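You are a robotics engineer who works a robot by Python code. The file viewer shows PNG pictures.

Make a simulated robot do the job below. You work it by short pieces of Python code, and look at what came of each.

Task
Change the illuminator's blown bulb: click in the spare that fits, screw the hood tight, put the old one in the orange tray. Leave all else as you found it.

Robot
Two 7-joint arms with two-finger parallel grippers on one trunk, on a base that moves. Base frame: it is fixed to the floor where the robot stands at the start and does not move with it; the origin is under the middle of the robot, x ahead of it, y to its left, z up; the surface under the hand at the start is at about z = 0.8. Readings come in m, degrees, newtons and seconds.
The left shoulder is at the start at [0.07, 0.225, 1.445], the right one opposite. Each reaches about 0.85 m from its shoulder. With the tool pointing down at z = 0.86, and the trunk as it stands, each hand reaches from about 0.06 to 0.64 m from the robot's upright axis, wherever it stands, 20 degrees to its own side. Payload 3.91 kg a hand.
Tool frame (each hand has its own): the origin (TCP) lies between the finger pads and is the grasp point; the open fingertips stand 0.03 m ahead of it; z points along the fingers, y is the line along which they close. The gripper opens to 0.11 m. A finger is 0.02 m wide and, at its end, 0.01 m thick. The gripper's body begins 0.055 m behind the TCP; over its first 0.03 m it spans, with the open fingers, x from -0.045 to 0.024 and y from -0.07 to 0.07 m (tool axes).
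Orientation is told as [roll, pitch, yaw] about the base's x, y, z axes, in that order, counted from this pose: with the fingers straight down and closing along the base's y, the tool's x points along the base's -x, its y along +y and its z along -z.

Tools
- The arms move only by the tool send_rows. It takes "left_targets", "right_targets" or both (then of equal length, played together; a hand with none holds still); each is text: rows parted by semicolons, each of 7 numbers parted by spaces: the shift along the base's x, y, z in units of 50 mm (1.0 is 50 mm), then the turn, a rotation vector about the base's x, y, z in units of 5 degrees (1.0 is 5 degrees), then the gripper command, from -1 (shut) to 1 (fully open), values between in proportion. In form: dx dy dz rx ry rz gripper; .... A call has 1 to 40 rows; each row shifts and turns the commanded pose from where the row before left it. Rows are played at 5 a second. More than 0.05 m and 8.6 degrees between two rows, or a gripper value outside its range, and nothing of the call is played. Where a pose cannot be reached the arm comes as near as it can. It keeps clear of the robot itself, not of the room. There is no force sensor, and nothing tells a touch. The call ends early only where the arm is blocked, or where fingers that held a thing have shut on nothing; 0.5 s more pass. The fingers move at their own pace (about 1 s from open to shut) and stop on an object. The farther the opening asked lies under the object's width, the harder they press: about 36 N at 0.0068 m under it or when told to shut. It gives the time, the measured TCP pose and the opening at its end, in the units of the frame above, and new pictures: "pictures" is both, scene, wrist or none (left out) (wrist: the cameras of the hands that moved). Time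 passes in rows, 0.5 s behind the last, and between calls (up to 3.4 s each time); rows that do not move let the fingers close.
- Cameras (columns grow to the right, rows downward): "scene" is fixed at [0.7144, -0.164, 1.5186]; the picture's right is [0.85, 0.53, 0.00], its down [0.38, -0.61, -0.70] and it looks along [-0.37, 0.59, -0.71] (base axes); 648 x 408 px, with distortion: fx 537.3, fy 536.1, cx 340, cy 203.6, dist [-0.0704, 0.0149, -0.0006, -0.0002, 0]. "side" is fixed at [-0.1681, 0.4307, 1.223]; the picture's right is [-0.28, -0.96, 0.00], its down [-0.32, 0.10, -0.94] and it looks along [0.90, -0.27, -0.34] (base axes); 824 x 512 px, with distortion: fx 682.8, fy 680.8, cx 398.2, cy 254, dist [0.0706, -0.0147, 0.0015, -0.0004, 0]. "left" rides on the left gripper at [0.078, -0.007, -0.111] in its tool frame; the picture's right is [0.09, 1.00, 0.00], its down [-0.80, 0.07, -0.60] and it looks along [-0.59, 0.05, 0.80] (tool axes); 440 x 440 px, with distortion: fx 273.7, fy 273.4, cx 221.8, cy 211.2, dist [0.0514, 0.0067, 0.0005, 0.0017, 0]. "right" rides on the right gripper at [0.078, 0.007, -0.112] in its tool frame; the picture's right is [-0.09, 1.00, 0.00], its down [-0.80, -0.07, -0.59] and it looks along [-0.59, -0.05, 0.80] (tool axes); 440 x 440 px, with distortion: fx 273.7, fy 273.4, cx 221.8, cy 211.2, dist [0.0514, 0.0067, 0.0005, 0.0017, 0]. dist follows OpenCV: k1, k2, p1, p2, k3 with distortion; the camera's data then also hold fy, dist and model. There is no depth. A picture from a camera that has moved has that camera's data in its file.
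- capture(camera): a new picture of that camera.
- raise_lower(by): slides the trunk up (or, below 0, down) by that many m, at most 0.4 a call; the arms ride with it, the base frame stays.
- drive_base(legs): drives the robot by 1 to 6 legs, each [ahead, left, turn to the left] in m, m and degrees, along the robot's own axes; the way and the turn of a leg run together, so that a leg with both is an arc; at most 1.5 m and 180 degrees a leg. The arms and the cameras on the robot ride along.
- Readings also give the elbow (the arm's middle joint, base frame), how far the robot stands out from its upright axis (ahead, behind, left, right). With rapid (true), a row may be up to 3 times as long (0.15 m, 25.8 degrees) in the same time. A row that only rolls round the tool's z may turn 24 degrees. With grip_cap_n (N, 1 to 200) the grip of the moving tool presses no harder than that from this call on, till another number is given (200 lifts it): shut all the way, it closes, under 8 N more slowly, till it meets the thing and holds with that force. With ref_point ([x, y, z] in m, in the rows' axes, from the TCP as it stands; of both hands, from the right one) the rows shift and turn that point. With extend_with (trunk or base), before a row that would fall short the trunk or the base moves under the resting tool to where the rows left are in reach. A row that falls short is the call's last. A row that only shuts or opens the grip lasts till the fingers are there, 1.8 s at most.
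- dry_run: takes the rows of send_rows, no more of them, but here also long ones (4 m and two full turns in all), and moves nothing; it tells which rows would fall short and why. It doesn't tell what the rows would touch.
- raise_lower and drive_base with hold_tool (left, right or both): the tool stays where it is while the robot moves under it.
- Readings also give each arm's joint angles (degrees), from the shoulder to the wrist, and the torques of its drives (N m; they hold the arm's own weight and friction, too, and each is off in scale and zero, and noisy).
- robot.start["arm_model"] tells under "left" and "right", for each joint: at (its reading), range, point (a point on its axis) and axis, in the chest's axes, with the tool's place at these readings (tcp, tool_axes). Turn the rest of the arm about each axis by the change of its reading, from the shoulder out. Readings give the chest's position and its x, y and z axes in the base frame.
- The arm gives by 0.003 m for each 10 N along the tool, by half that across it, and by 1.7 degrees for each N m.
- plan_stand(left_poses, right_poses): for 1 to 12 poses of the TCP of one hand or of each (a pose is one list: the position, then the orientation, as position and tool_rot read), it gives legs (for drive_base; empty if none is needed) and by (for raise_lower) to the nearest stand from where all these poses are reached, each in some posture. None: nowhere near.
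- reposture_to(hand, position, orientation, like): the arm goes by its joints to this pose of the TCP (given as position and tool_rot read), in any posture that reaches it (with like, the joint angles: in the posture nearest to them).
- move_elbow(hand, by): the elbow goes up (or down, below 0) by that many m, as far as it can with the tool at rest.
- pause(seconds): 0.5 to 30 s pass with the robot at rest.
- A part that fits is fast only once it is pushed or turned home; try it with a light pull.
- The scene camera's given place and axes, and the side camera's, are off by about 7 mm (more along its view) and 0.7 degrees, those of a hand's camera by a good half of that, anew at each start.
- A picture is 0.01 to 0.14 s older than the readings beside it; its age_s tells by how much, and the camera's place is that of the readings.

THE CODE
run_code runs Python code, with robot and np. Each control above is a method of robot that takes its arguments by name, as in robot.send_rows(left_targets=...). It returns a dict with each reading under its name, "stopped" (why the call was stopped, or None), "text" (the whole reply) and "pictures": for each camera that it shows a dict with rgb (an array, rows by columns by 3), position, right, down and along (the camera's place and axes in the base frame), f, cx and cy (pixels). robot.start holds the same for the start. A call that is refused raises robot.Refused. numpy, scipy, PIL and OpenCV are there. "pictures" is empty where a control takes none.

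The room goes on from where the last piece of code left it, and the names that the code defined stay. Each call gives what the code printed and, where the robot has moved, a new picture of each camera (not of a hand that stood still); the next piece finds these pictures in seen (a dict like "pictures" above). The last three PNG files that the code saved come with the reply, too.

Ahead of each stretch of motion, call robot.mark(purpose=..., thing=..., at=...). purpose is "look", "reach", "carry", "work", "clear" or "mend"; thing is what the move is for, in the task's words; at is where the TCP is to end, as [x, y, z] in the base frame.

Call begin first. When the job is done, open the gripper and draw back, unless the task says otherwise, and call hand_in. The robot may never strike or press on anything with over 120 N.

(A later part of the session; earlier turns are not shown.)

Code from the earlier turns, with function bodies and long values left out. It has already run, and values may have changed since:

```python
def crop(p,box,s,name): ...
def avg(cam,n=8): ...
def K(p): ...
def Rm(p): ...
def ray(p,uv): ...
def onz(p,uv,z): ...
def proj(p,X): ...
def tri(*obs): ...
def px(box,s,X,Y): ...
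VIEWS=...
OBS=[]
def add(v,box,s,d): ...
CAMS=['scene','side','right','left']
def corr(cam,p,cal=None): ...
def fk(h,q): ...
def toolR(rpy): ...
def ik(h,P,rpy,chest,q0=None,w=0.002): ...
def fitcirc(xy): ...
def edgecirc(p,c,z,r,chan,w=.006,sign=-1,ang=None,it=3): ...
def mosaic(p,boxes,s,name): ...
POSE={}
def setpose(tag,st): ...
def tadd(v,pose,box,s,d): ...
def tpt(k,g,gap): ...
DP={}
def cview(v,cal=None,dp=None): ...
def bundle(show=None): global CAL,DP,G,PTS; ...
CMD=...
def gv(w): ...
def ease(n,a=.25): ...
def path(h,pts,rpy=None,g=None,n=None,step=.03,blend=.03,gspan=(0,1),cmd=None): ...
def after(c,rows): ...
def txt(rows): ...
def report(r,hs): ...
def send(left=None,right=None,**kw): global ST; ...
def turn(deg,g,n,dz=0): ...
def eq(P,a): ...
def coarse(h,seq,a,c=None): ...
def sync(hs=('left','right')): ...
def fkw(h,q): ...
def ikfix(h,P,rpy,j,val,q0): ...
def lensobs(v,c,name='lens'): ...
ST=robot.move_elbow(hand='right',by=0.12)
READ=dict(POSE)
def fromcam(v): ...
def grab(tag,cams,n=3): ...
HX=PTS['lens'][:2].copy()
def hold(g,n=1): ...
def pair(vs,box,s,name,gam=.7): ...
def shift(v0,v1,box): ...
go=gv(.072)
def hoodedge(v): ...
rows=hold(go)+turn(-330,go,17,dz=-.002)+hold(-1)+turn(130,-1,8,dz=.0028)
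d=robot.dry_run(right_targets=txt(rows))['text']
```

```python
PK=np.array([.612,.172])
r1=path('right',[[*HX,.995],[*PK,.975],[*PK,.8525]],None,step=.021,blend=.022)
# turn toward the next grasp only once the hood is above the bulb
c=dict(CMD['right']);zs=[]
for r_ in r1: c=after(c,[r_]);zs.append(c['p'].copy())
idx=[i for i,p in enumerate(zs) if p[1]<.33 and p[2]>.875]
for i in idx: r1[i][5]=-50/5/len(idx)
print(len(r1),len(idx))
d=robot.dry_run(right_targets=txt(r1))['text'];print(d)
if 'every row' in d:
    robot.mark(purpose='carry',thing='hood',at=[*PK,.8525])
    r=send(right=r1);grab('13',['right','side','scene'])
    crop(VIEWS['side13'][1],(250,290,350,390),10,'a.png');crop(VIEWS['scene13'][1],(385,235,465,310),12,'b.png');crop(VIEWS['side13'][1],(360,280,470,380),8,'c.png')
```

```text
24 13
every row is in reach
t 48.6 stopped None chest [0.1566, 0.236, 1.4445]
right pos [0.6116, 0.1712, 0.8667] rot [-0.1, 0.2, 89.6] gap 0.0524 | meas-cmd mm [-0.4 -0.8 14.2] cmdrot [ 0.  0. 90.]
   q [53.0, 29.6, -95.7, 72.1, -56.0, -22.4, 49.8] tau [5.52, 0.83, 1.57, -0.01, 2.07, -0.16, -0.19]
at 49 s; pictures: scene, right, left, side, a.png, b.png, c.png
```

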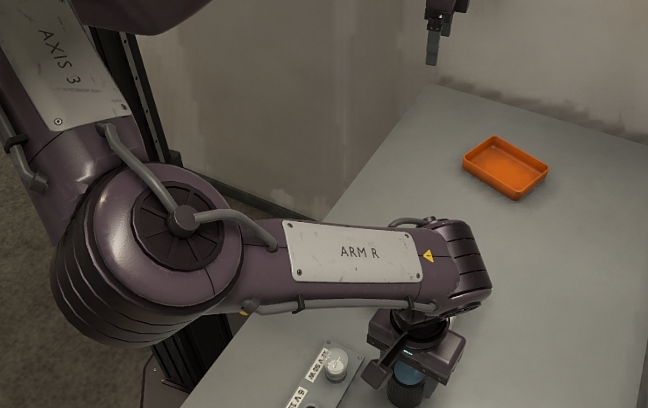

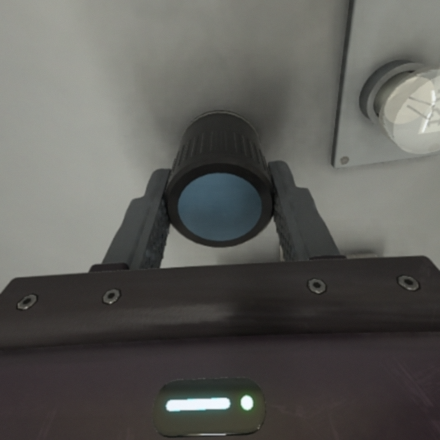

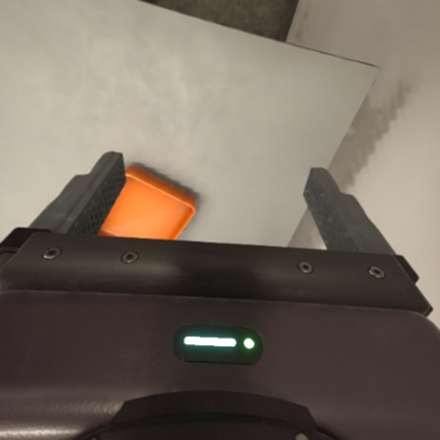

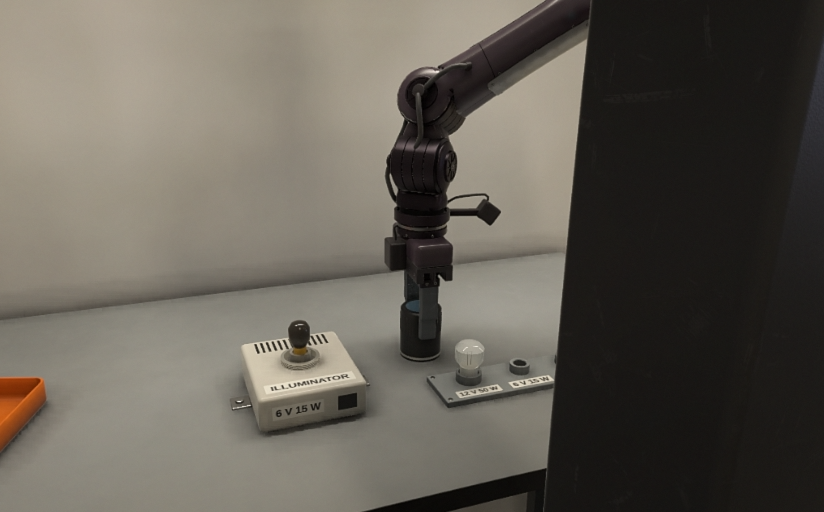

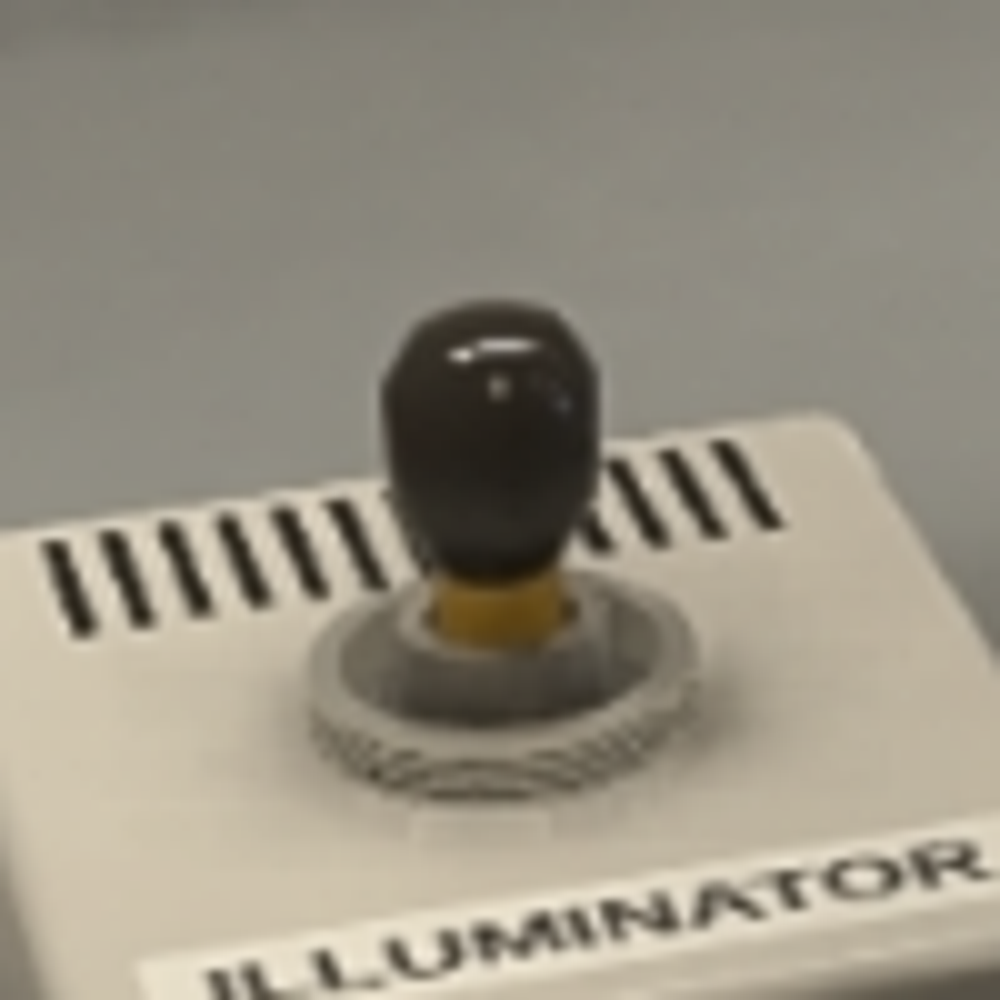

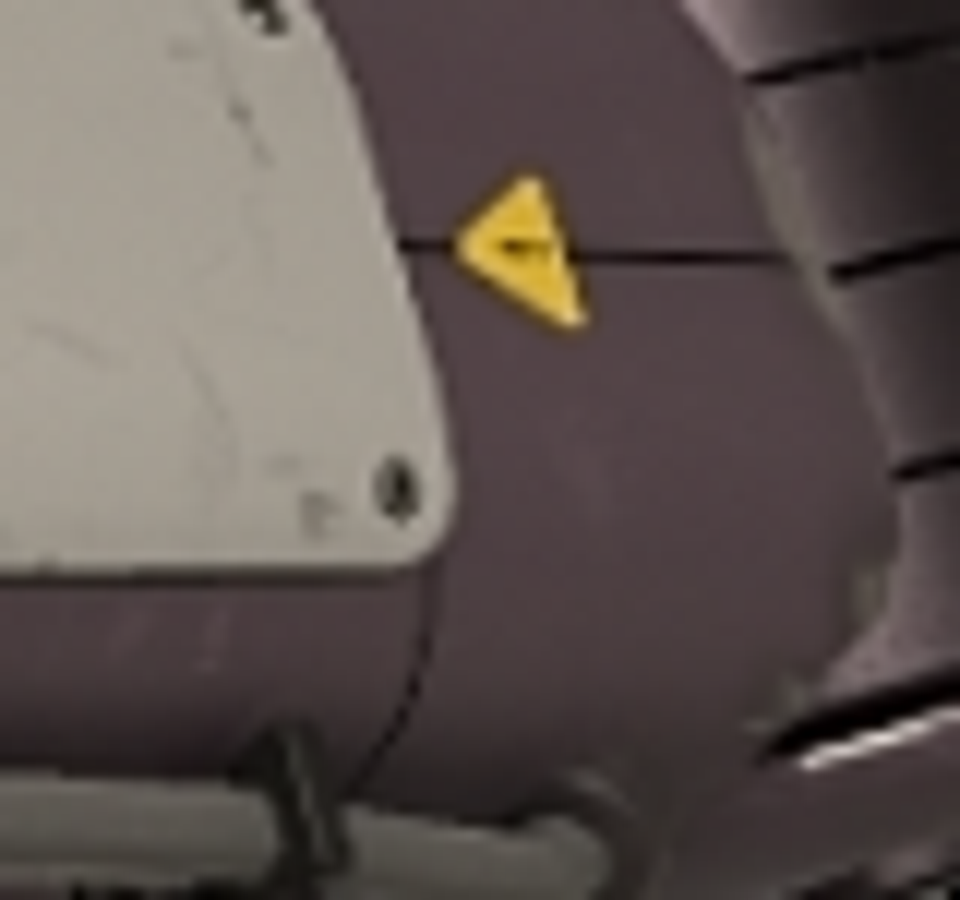

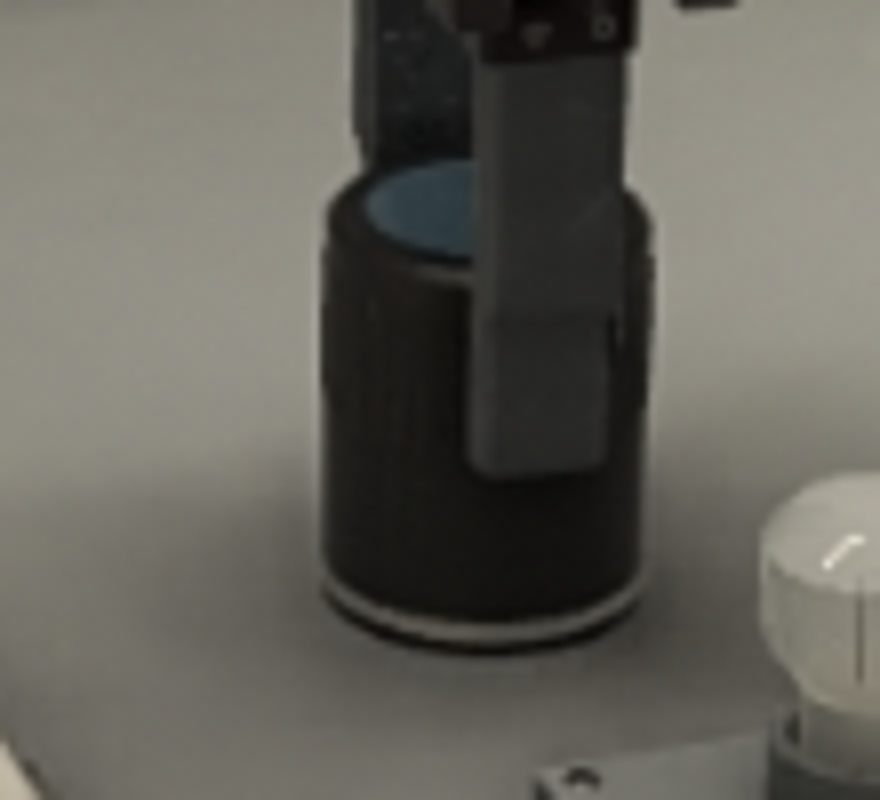

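```python
print(ST['text'])
robot.mark(purpose='clear',thing='hood',at=[*PK,.866])
r=send(right=path('right',[[*PK,.866]],n=3)+hold(gv(.08)))
print(r['robot x, y, heading'],r['chest axes'],r['left_position'])
grab('14',['right','side','scene'])
for v in ['right12','right13','right14']:
    p=cview(v);im=p['rgb'];ch=im[...,2]-.6*im[...,0];t=POSE[v][0]
    for dz in([.018] if v=='right12' else [.004]):
        C,rr,e=edgecirc(p,t,t[2]+dz,.0203,ch,w=.004); k=.02035/rr; C2=p['position']+(C-p['position'])*k; print(v,C2.round(4),((C2-t)*1e3).round(1),e)
```

```text
t: 48.6
left_position: [0.367, 0.7461, 1.019]
left_tool_rot: [-0.1, 0.0, 12.0]
left_finger_gap: 0.1102
left_joint angles: [-36.9, 79.1, 12.4, 105.6, -68.1, -15.0, 98.0]
left_joint torques: [5.4, 10.92, 7.56, 2.32, -0.18, 0.08, 0.01]
left_elbow: [0.1053, 0.752, 1.3924]
right_position: [0.6116, 0.1712, 0.8667]
right_tool_rot: [-0.1, 0.2, 89.6]
right_finger_gap: 0.0524
right_joint angles: [53.0, 29.6, -95.7, 72.1, -56.0, -22.4, 49.8]
right_joint torques: [5.52, 0.83, 1.57, -0.01, 2.07, -0.16, -0.19]
right_elbow: [0.5125, -0.054, 1.2828]
right joints allow a turn about the tool's z of: [270.0, -250.0]
trunk travel left (down, up): [-0.94, 0.0]
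robot x, y, heading: [0.1568, 0.2291, 12.1]
stands out: [0.506, 0.265, 0.588, 0.425]
chest position: [0.1566, 0.236, 1.4445]
chest axes: [[0.9778, 0.2096, 0.0012], [-0.2096, 0.9778, -0.0019], [-0.0015, 0.0017, 1.0]]
t 49.8 stopped None chest [0.1641, 0.2356, 1.4447]
right pos [0.6113, 0.1696, 0.8675] rot [0.2, 0.2, 89.6] gap 0.0803 | meas-cmd mm [-0.7 -2.4  1.5] cmdrot [ 0.  0. 90.]
   q [53.0, 30.4, -95.6, 73.8, -56.4, -23.1, 50.4] tau [12.6, 1.04, 5.98, 3.12, -0.08, 0.11, -0.08]
[0.1571, 0.2292, 12.1] [[0.9777, 0.2098, -0.003], [-0.2098, 0.9777, -0.0014], [0.0027, 0.002, 1.0]] [0.37, 0.7452, 1.0191]
right12 [0.549  0.3387 0.916 ] [-0.7  0.8 15.9] 3.9295260406711774e-05
right13 [0.6129 0.1711 0.8669] [ 0.2 -0.5 -0.7] 3.630879007757333e-05
right14 [0.6119 0.1703 0.8663] [ 0.9 -0.4 -1.4] 3.2194945610146755e-05
at 50 s; pictures: scene, right, side
```

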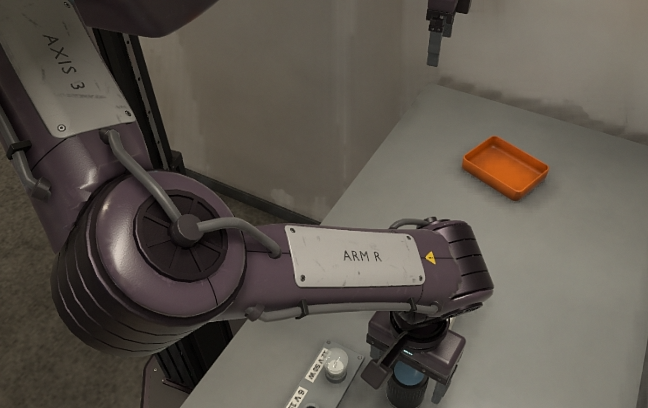

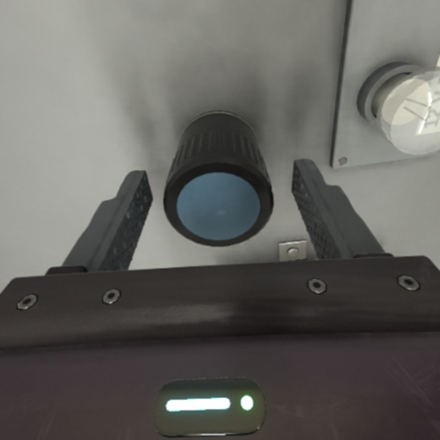

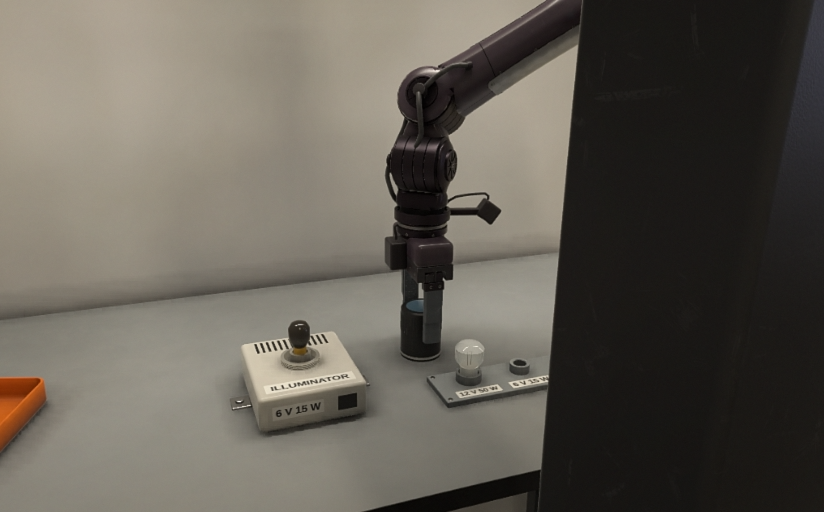

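```python
def zonaxis(p,uv,xy):
    o,d=ray(p,uv);t=((np.array(xy)-o[:2])@d[:2])/(d[:2]@d[:2]);X=o+t*d;return X[2].round(4),round(float(np.cross(d[:2]/np.linalg.norm(d[:2]),X[:2]-xy)),4)
sd=cview('side13')
for k,XY in dict(top=(492,298),gL=(381,395),gR=(599,385),g2L=(388,500),g2R=(603,490),capL=(437,590),capR=(563,585),sockL=(397,625),sockR=(608,612),holeL=(418,618),holeR=(581,610),colL=(305,672),colR=(703,648)).items():
    print(k,zonaxis(sd,px((250,290),10,*XY),HX))
s0=cview('side0');c=PTS['cap'][:2]
for k,XY in dict(top=(395,183),gL=(240,300),gR=(545,320),g2L=(232,440),g2R=(528,460),capL=(277,528),capR=(459,540),botL=(257,725),botR=(438,740)).items():
    print('spare',k,zonaxis(s0,px((575,295),16,*XY),c))
mosaic(VIEWS['side14'][1],[(272,312,328,378)],18,'a.png')
```

```text
top (np.float64(0.8945), -0.0005)
gL (np.float64(0.8832), 0.0125)
gR (np.float64(0.8828), -0.0124)
g2L (np.float64(0.8698), 0.0122)
g2R (np.float64(0.8694), -0.0124)
capL (np.float64(0.8578), 0.007)
capR (np.float64(0.8574), -0.0074)
sockL (np.float64(0.8537), 0.0118)
sockR (np.float64(0.8536), -0.0125)
holeL (np.float64(0.8544), 0.0093)
holeR (np.float64(0.854), -0.0094)
colL (np.float64(0.8486), 0.0225)
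colR (np.float64(0.8484), -0.0234)
spare top (np.float64(0.8529), 0.0012)
spare gL (np.float64(0.8403), 0.0127)
spare gR (np.float64(0.8422), -0.0121)
spare g2L (np.float64(0.8272), 0.0121)
spare g2R (np.float64(0.8291), -0.012)
spare capL (np.float64(0.8195), 0.0076)
spare capR (np.float64(0.8208), -0.0072)
spare botL (np.float64(0.8007), 0.0075)
spare botR (np.float64(0.8017), -0.0074)
at 50 s; pictures: a.png
```

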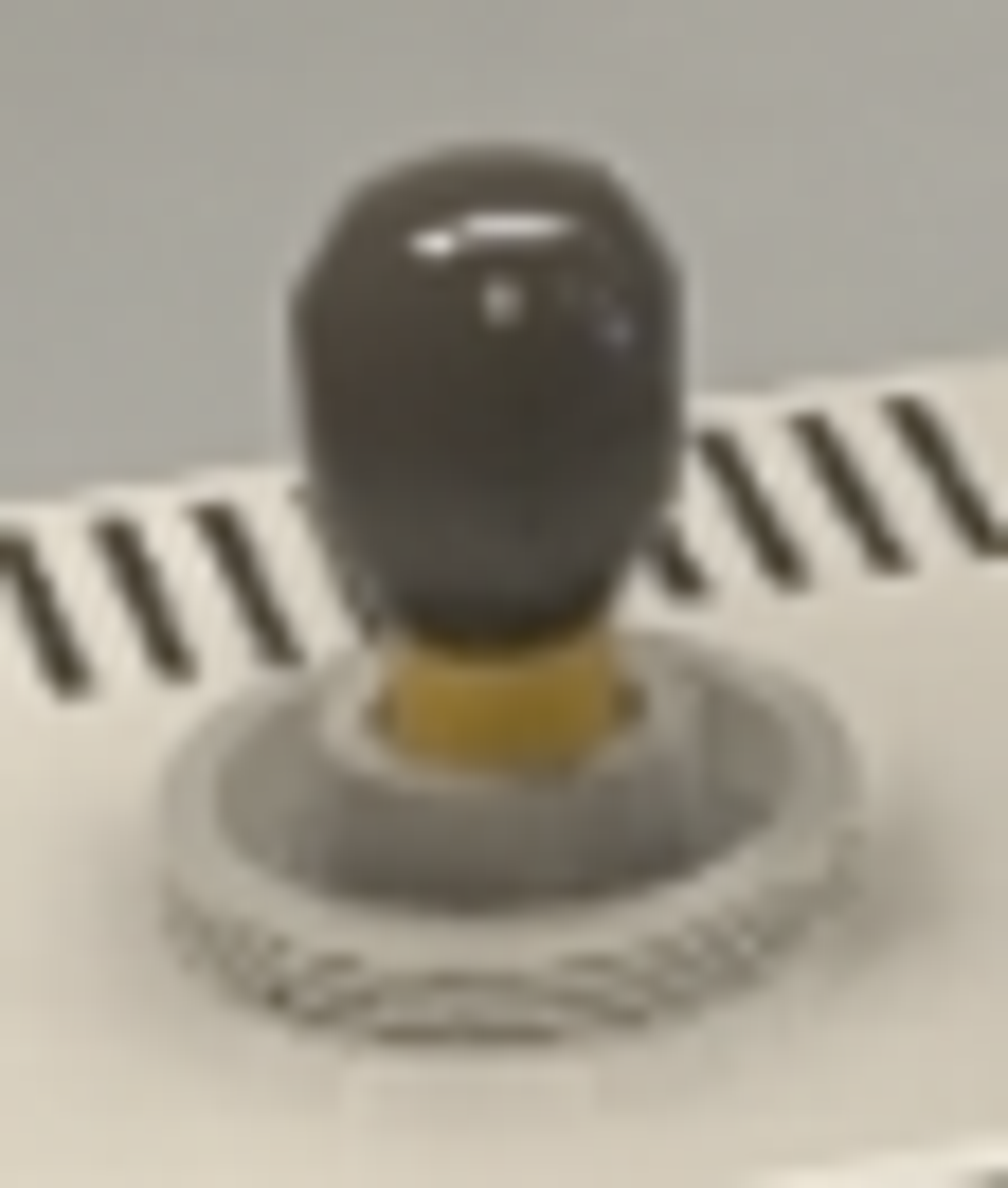

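```python
SP=PTS['cap'][:2].copy()
n=24
rr=path('right',[[*PK,.945],[*SP,.935],[*SP,.905]],[0,0,90],gv(.055),n=n-4,blend=.035,gspan=(.3,.8));rr+=hold(rr[-1][6],4)
rl=path('left',[[*HX,.975],[*HX,.893]],[0,0,-10],gv(.055),n=n,blend=.04,gspan=(.1,.7))
d=robot.dry_run(right_targets=txt(rr),left_targets=txt(rl))['text'];print(d)
if 'every row' in d:
    robot.mark(purpose='reach',thing='old bulb',at=[*HX,.893])
    r=send(left=rl,right=rr);grab('15',CAMS)
    mosaic(VIEWS['left15'][1],[(90,0,350,270)],4,'a.png');mosaic(VIEWS['right15'][1],[(150,90,290,230)],8,'b.png');mosaic(VIEWS['side15'][1],[(235,240,365,380)],7,'c.png')
```

```text
every row is in reach
t 55.7 stopped None chest [0.1645, 0.2316, 1.4455]
left pos [0.5514, 0.3389, 0.8945] rot [-0.1, 0.1, -9.9] gap 0.0551 | meas-cmd mm [0.3 1.3 1.5] cmdrot [  0.   0. -10.]
   q [57.7, 12.6, -101.4, 72.4, -62.1, -24.6, 125.0] tau [14.42, -0.36, 6.34, 3.48, -0.06, 0.12, -0.05]
right pos [0.5796, -0.0785, 0.9071] rot [0.4, 0.2, 89.8] gap 0.0546 | meas-cmd mm [-0.3 -0.5  2.1] cmdrot [ 0.  0. 90.]
   q [49.9, 70.2, -95.8, 93.3, -46.6, -15.1, 30.4] tau [7.18, 7.37, 5.76, 2.8, -0.07, -0.06, 0.01]
at 56 s; pictures: scene, right, left, side, a.png, b.png, c.png
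```

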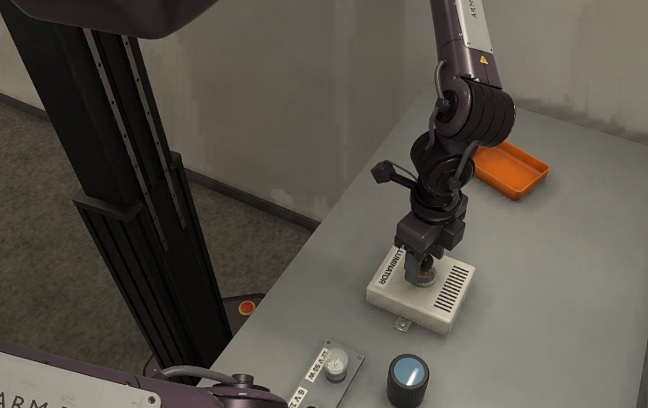

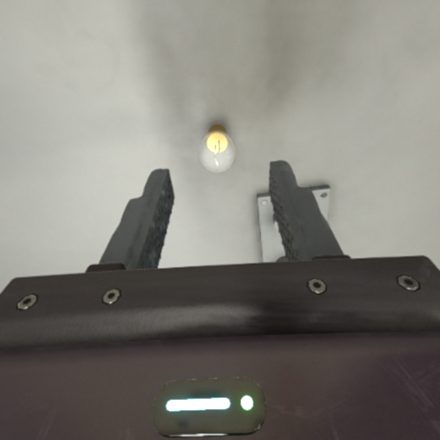

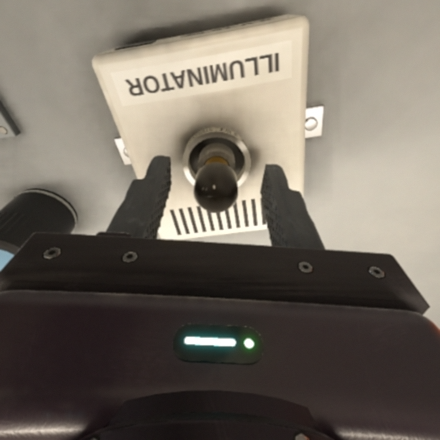

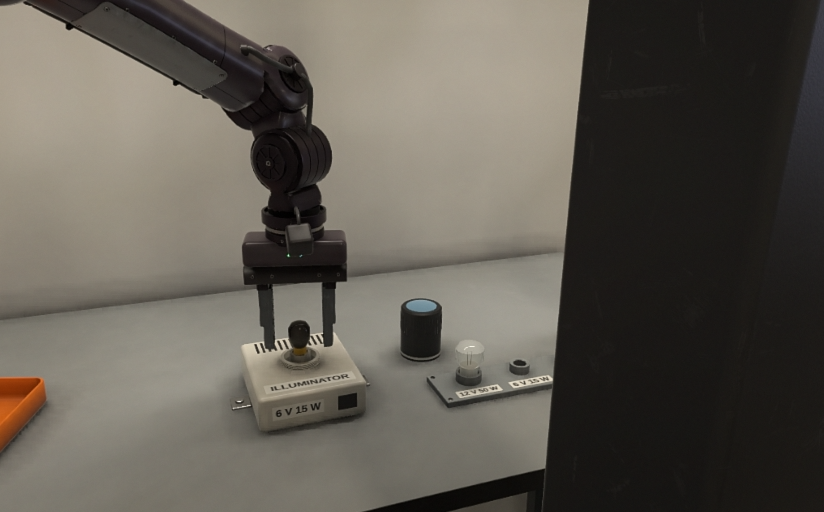

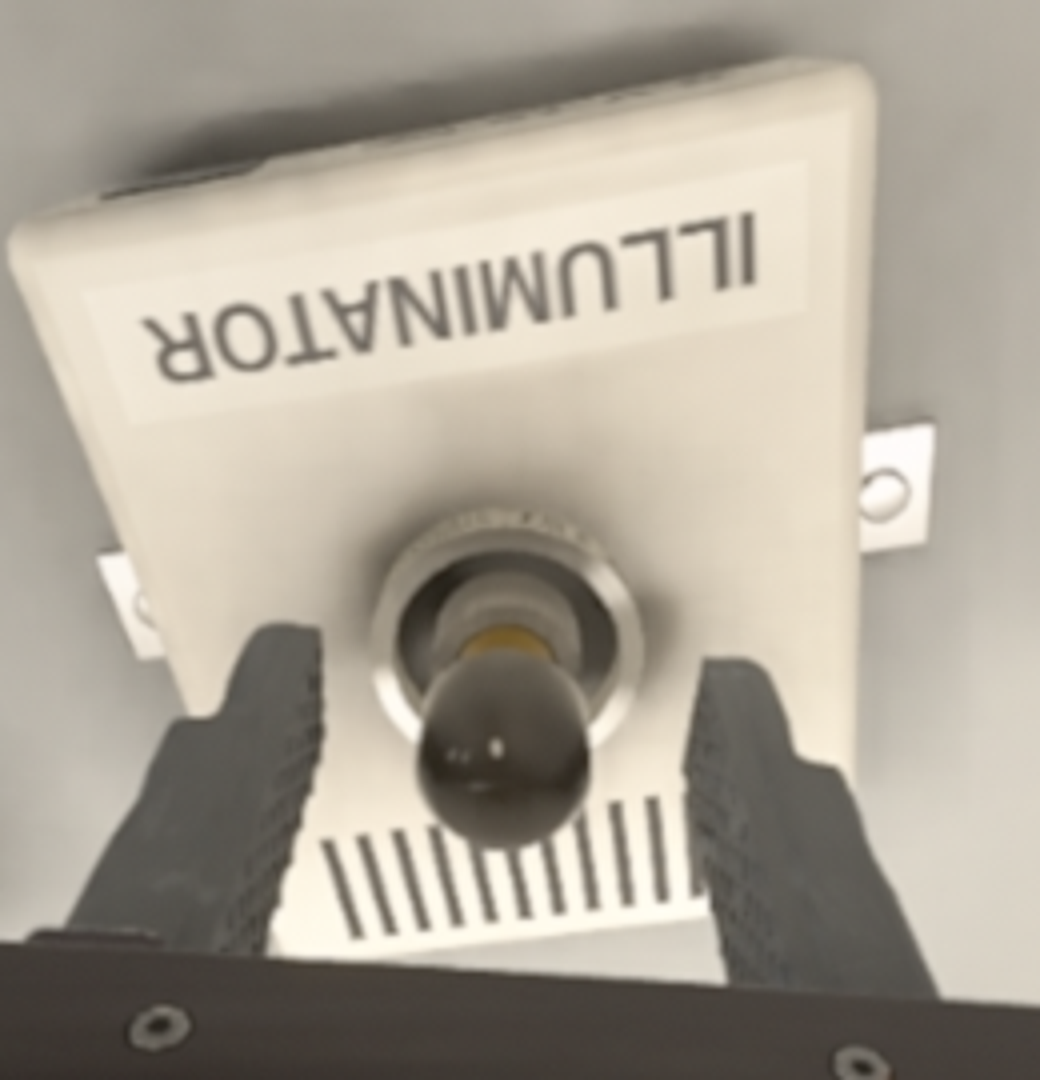

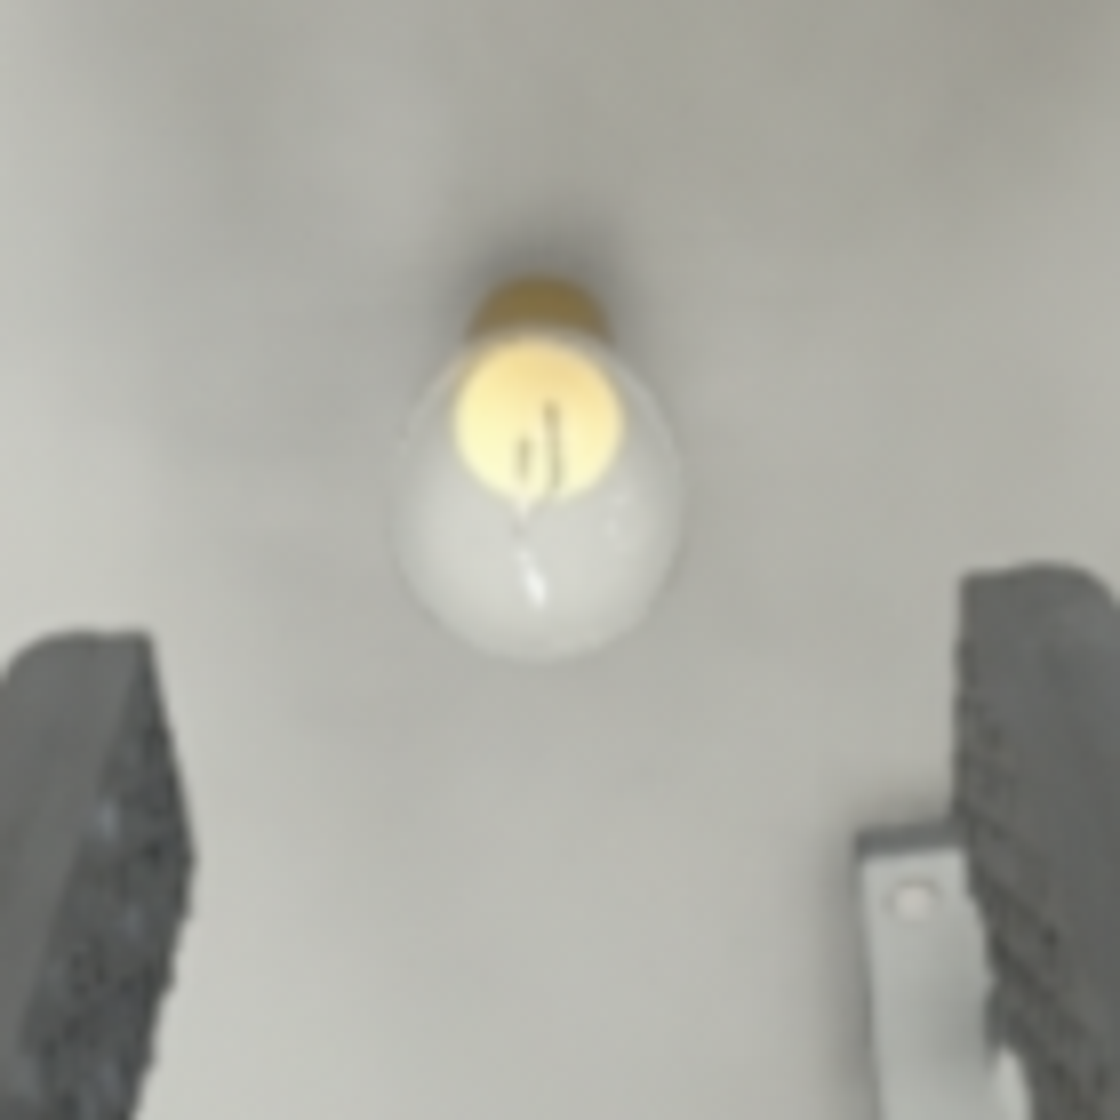

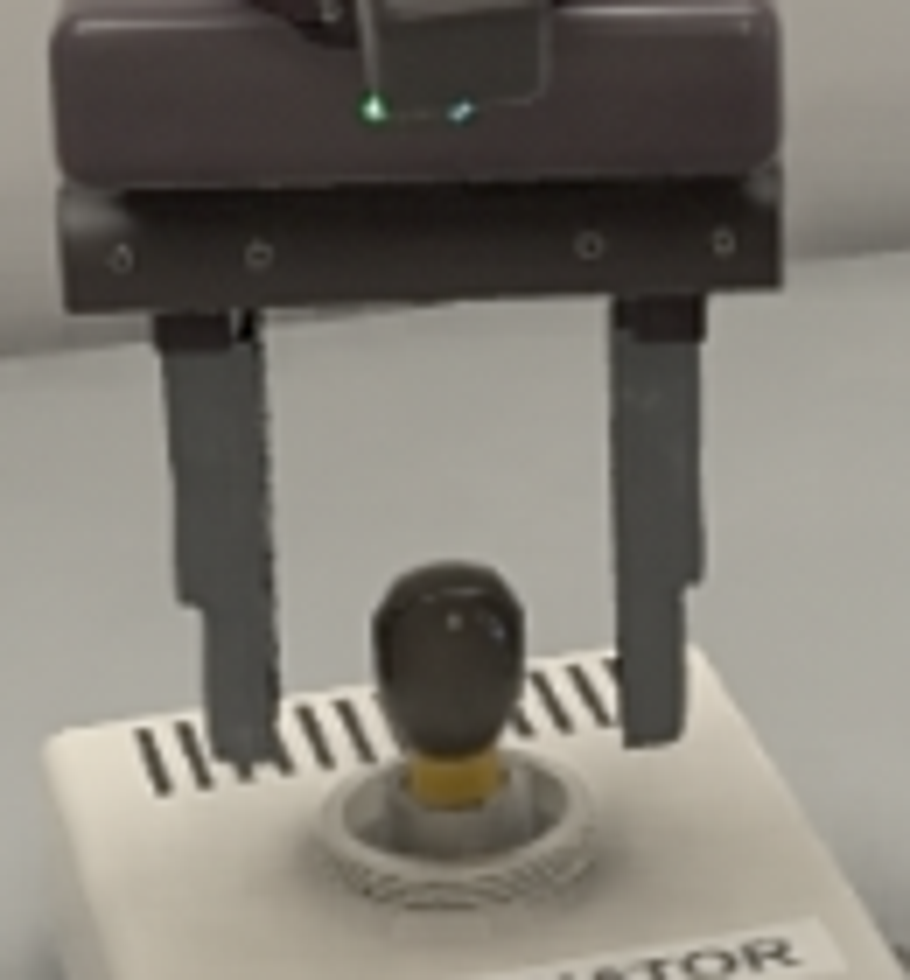

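```python
add('left15',(90,0),4,dict(lNM=(82,292),lFM=(133,428),lNP=(810,160),lFP=(804,312),g1N=(325,841),g1F=(359,939),tabP=(884,493)))
tadd('side15','left15',(235,240),7,{'s2+':(121,259),'s1+':(259,254),'s1-':(590,245),'s2-':(724,241)})
add('right0',(140,80),4,dict(sFM=(281,329)));add('right15',(150,90),8,dict(sFM=(914,900),cap=(538,420)))
lc=cview('left15');print('bulb seen at',onz(lc,px((90,0),4,504,765),.883),POSE['left15'][0])
robot.mark(purpose='reach',thing='old bulb',at=[*HX,.893])
r=send(left=hold(-1),grip_cap_n=20);grab('16',['left','side'])
robot.mark(purpose='work',thing='old bulb',at=[*HX,.900])
r=send(left=[np.r_[0,0,.0014/.05,0,0,0,-1]]*5);grab('17',['left','side'])
pair(['side16','side17'],(265,295,335,380),10,'a.png');pair(['left16','left17'],(165,115,270,235),7,'b.png')
```

```text
bulb seen at [0.54998064 0.33713765 0.883     ] [0.55007585 0.3375585  0.89390849]
t 57.8 stopped None chest [0.1646, 0.2318, 1.4456]
left pos [0.5504, 0.3383, 0.8944] rot [0.1, 0.3, -9.9] gap 0.0234 | meas-cmd mm [-0.7  0.7  1.4] cmdrot [  0.   0. -10.]
   q [57.7, 12.3, -101.2, 72.2, -62.5, -24.5, 125.0] tau [13.23, -1.21, 6.18, 3.2, 0.11, 0.39, -0.1]
t 59.3 stopped None chest [0.1648, 0.2316, 1.4455]
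left pos [0.5503, 0.338, 0.9015] rot [0.1, 0.2, -9.9] gap 0.0234 | meas-cmd mm [-0.8  0.4  1.5] cmdrot [  0.   0. -10.]
   q [58.1, 12.9, -100.7, 73.6, -63.4, -24.8, 125.8] tau [14.37, -0.52, 6.52, 3.72, -0.2, 0.27, -0.05]
at 59 s; pictures: scene, left, side, a.png, b.png
```

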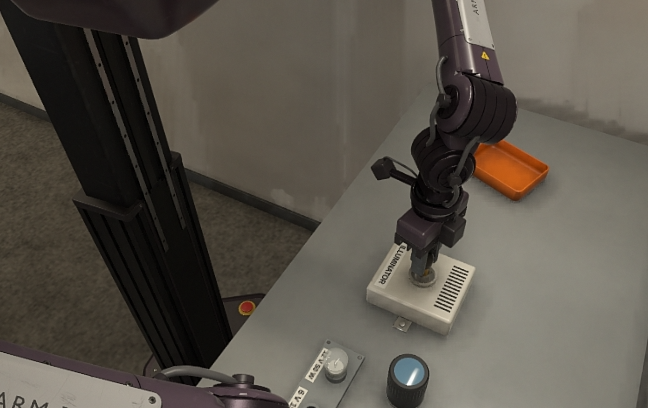

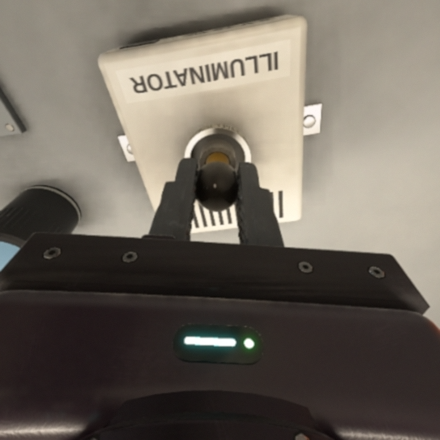

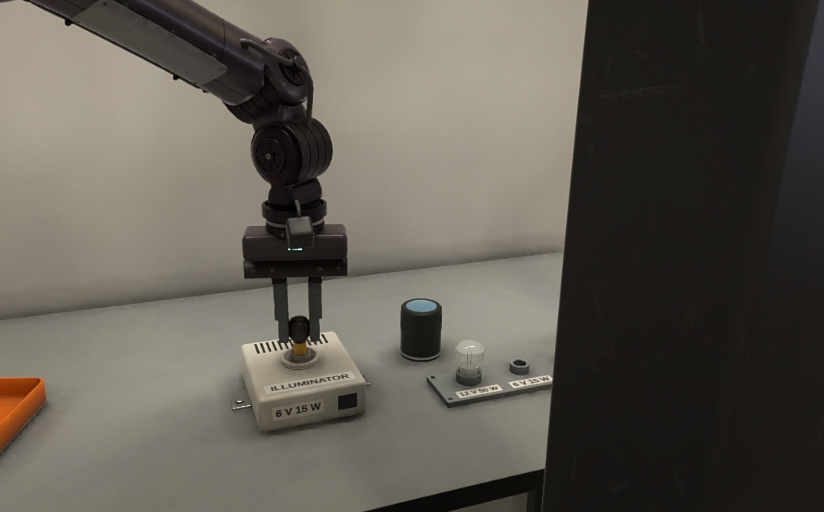

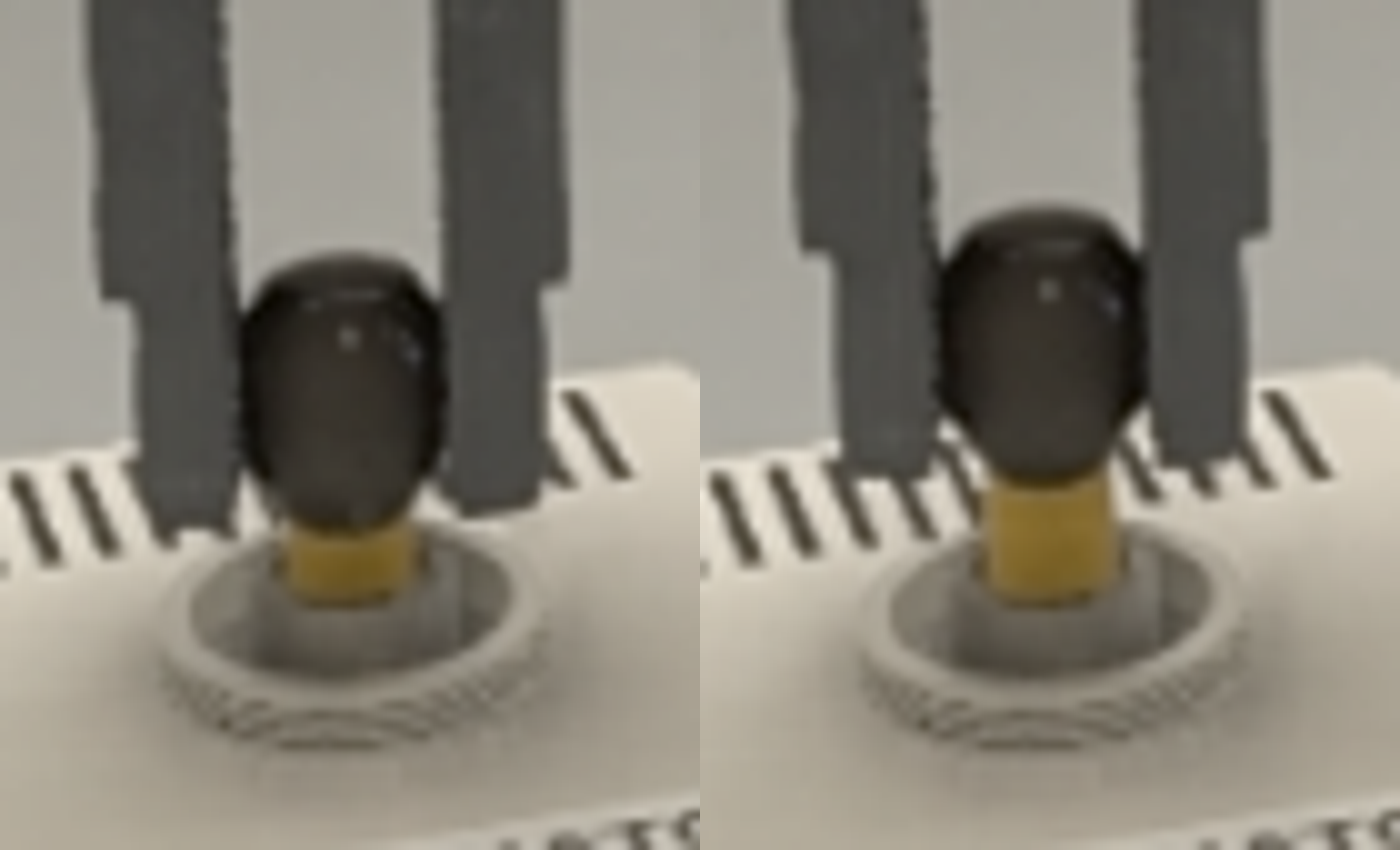

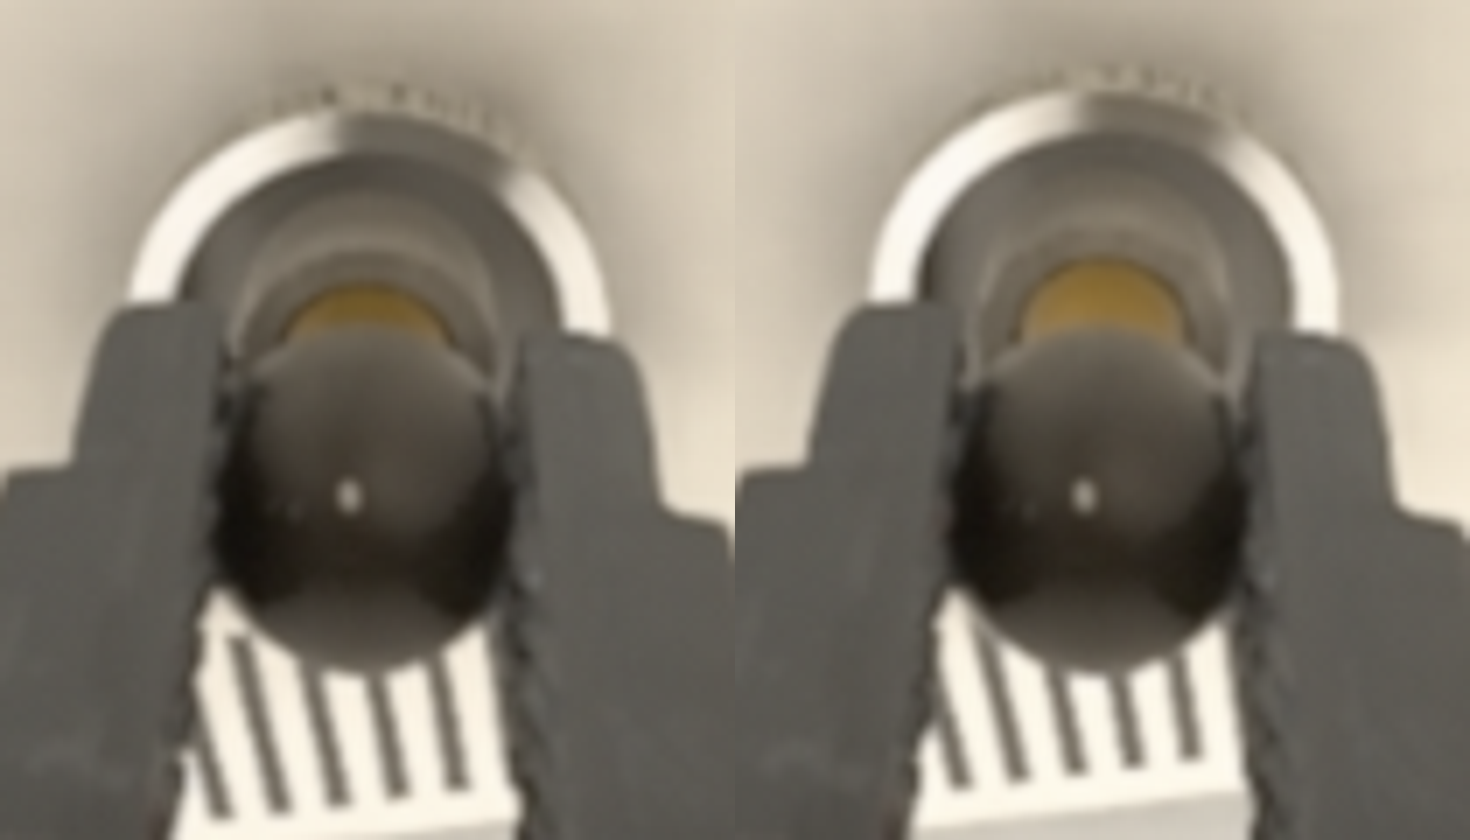

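```python
import inspect
OBS[:]=[o for o in OBS if not(o[1]=='cap' and o[0] in('side0','right0'))]
add('side0',(575,295),16,dict(cap=(368,533)));add('right0',(150,170),20,dict(cap=(398,413)))
lensobs('right5',PTS['lens'])
bundle(['lens','cap','sFM','tabP','lFM'])
rc=cview('right15');print(onz(rc,px((150,90),8,538,420),PTS['cap'][2]),POSE['right15'][0]+DP['right15'][:3],READ['right15'][0],CMD['right']['p'])
sc=cview('scene0');lc=cview('left1')
TC=[tri((sc,px((440,115),8,*a)),(lc,b)) for a,b in[((192,335),(184,112)),((437,168),(268,141)),((870,420),(229,223)),((622,612),(160,204))]]
print(TC);TR=np.mean([t[0] for t in TC],0);print(TR)
```

```text
right5 [0.5506 0.3359 0.9096] 0.0199 4e-05
cost 48.70149263120118 390 G [  9.5   0.9  30.2  23.3  25.2  45.9 -64.1  24.5   6.5 -88.1]
scene [ 4.  -8.3 -6.2] [0.07 0.62 0.1 ]
side [-0.7 -0.8 -1.7] [-0.64 -0.09  0.62]
right [-1.  -2.6  3. ] [ 0.02 -0.7   0.55]
left [ 3.5  2.4 -8.2] [-0.05  0.03 -0.26]
left0 [-0.  -0.3  0.1] [-0.12 -0.   -0.02]
left1 [-0. -0.  0.] [ 0. -0.  0.]
left15 [-0.1  0.4  0. ] [-0.02  0.   -0.03]
right0 [-0.1  0.5 -0.3] [0.04 0.   0.07]
right1 [ 0.7 -0.8  0.1] [-0.02 -0.05  0.  ]
right15 [-0.1 -0.1 -0.1] [-0.01  0.01  0.  ]
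right2 [-0.3 -0.5  0.1] [-0.07  0.03 -0.  ]
right3 [-0.1  0.  -0.1] [-0. -0.  0.]
right4 [ 0.   0.  -0.2] [ 0.03 -0.    0.01]
right5 [0.2 1.4 0.1] [-0.01  0.   -0.  ]
cap [ 0.5808 -0.0782  0.82  ] [0.5 0.5 1.2]
lFM [0.5115 0.2849 0.8416] [0.3 0.3 1.1]
lens [0.5509 0.3374 0.9096] [0.3 0.2 1.1]
sFM [ 0.5438 -0.0132  0.8089] [0.5 0.6 1.4]
tabP [0.5459 0.4095 0.803 ] [0.5 0.4 1.2]
[ 0.58082608 -0.07811292  0.8200371 ] [ 0.57891214 -0.07831009  0.90733516] [ 0.5796 -0.0785  0.9071] [ 0.57991467 -0.07797381  0.905     ]
[(array([0.48651336, 0.65393694, 0.83044915]), [0.0011, 0.0011]), (array([0.51324876, 0.75258667, 0.82766261]), [0.0021, 0.0021]), (array([0.64082853, 0.71897744, 0.82553195]), [0.0011, 0.0011]), (array([0.6123537 , 0.62019078, 0.82733915]), [0.0006, 0.0006])]
[0.56323609 0.68642296 0.82774571]
at 59 s; pictures: none, as the robot has not moved
```

```python
SP=PTS['cap'][:2].copy();HX=PTS['lens'][:2].copy()
OFFR=np.array([.5789,-.0783,.9072])-CMD['right']['p'];CMD['right']['p']=CMD['right']['p']+OFFR
rl=[np.r_[0,0,k/.05,0,0,0,-1] for k in(.002,.004,.006)]
c=after(CMD['left'],rl);rl+=path('left',[[*c['p'][:2],.965],[*TR[:2],.925]],cmd=c,n=16,blend=.025)
rr=path('right',[[*SP,.885],[*SP,.8515]],[-.15,0,90],n=8,blend=.01);rr=hold(rr[0][6],len(rl)-8)+rr
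d=robot.dry_run(right_targets=txt(rr),left_targets=txt(rl))['text'];print(d)
if 'every row' in d:
    robot.mark(purpose='carry',thing='old bulb',at=[*TR[:2],.925])
    r=send(left=rl,right=rr);grab('18',CAMS)
    mosaic(VIEWS['right18'][1],[(150,120,290,240)],8,'b.png');mosaic(VIEWS['side18'][1],[(272,332,328,378)],18,'a.png');mosaic(VIEWS['scene18'][1],[(400,255,446,297)],18,'c.png')
```

```text
every row is in reach
t 64.0 stopped None chest [0.1651, 0.2331, 1.4457]
left pos [0.5625, 0.687, 0.9268] rot [0.3, 0.0, -9.9] gap 0.0234 | meas-cmd mm [-0.7  0.6  1.8] cmdrot [  0.   0. -10.]
   q [64.1, 49.1, -99.4, 68.3, -56.6, -5.6, 87.1] tau [15.29, 4.78, 6.42, 0.93, -0.16, 0.09, 0.01]
right pos [0.5797, -0.0762, 0.8517] rot [0.0, -0.1, 89.6] gap 0.0546 | meas-cmd mm [-1.1  2.   0.2] cmdrot [-0.2  0.  90. ]
   q [45.1, 62.8, -97.3, 82.2, -39.5, -12.9, 27.2] tau [7.47, 8.54, 5.18, 2.33, 0.04, 0.0, -0.03]
at 64 s; pictures: scene, right, left, side, b.png, a.png, c.png
```

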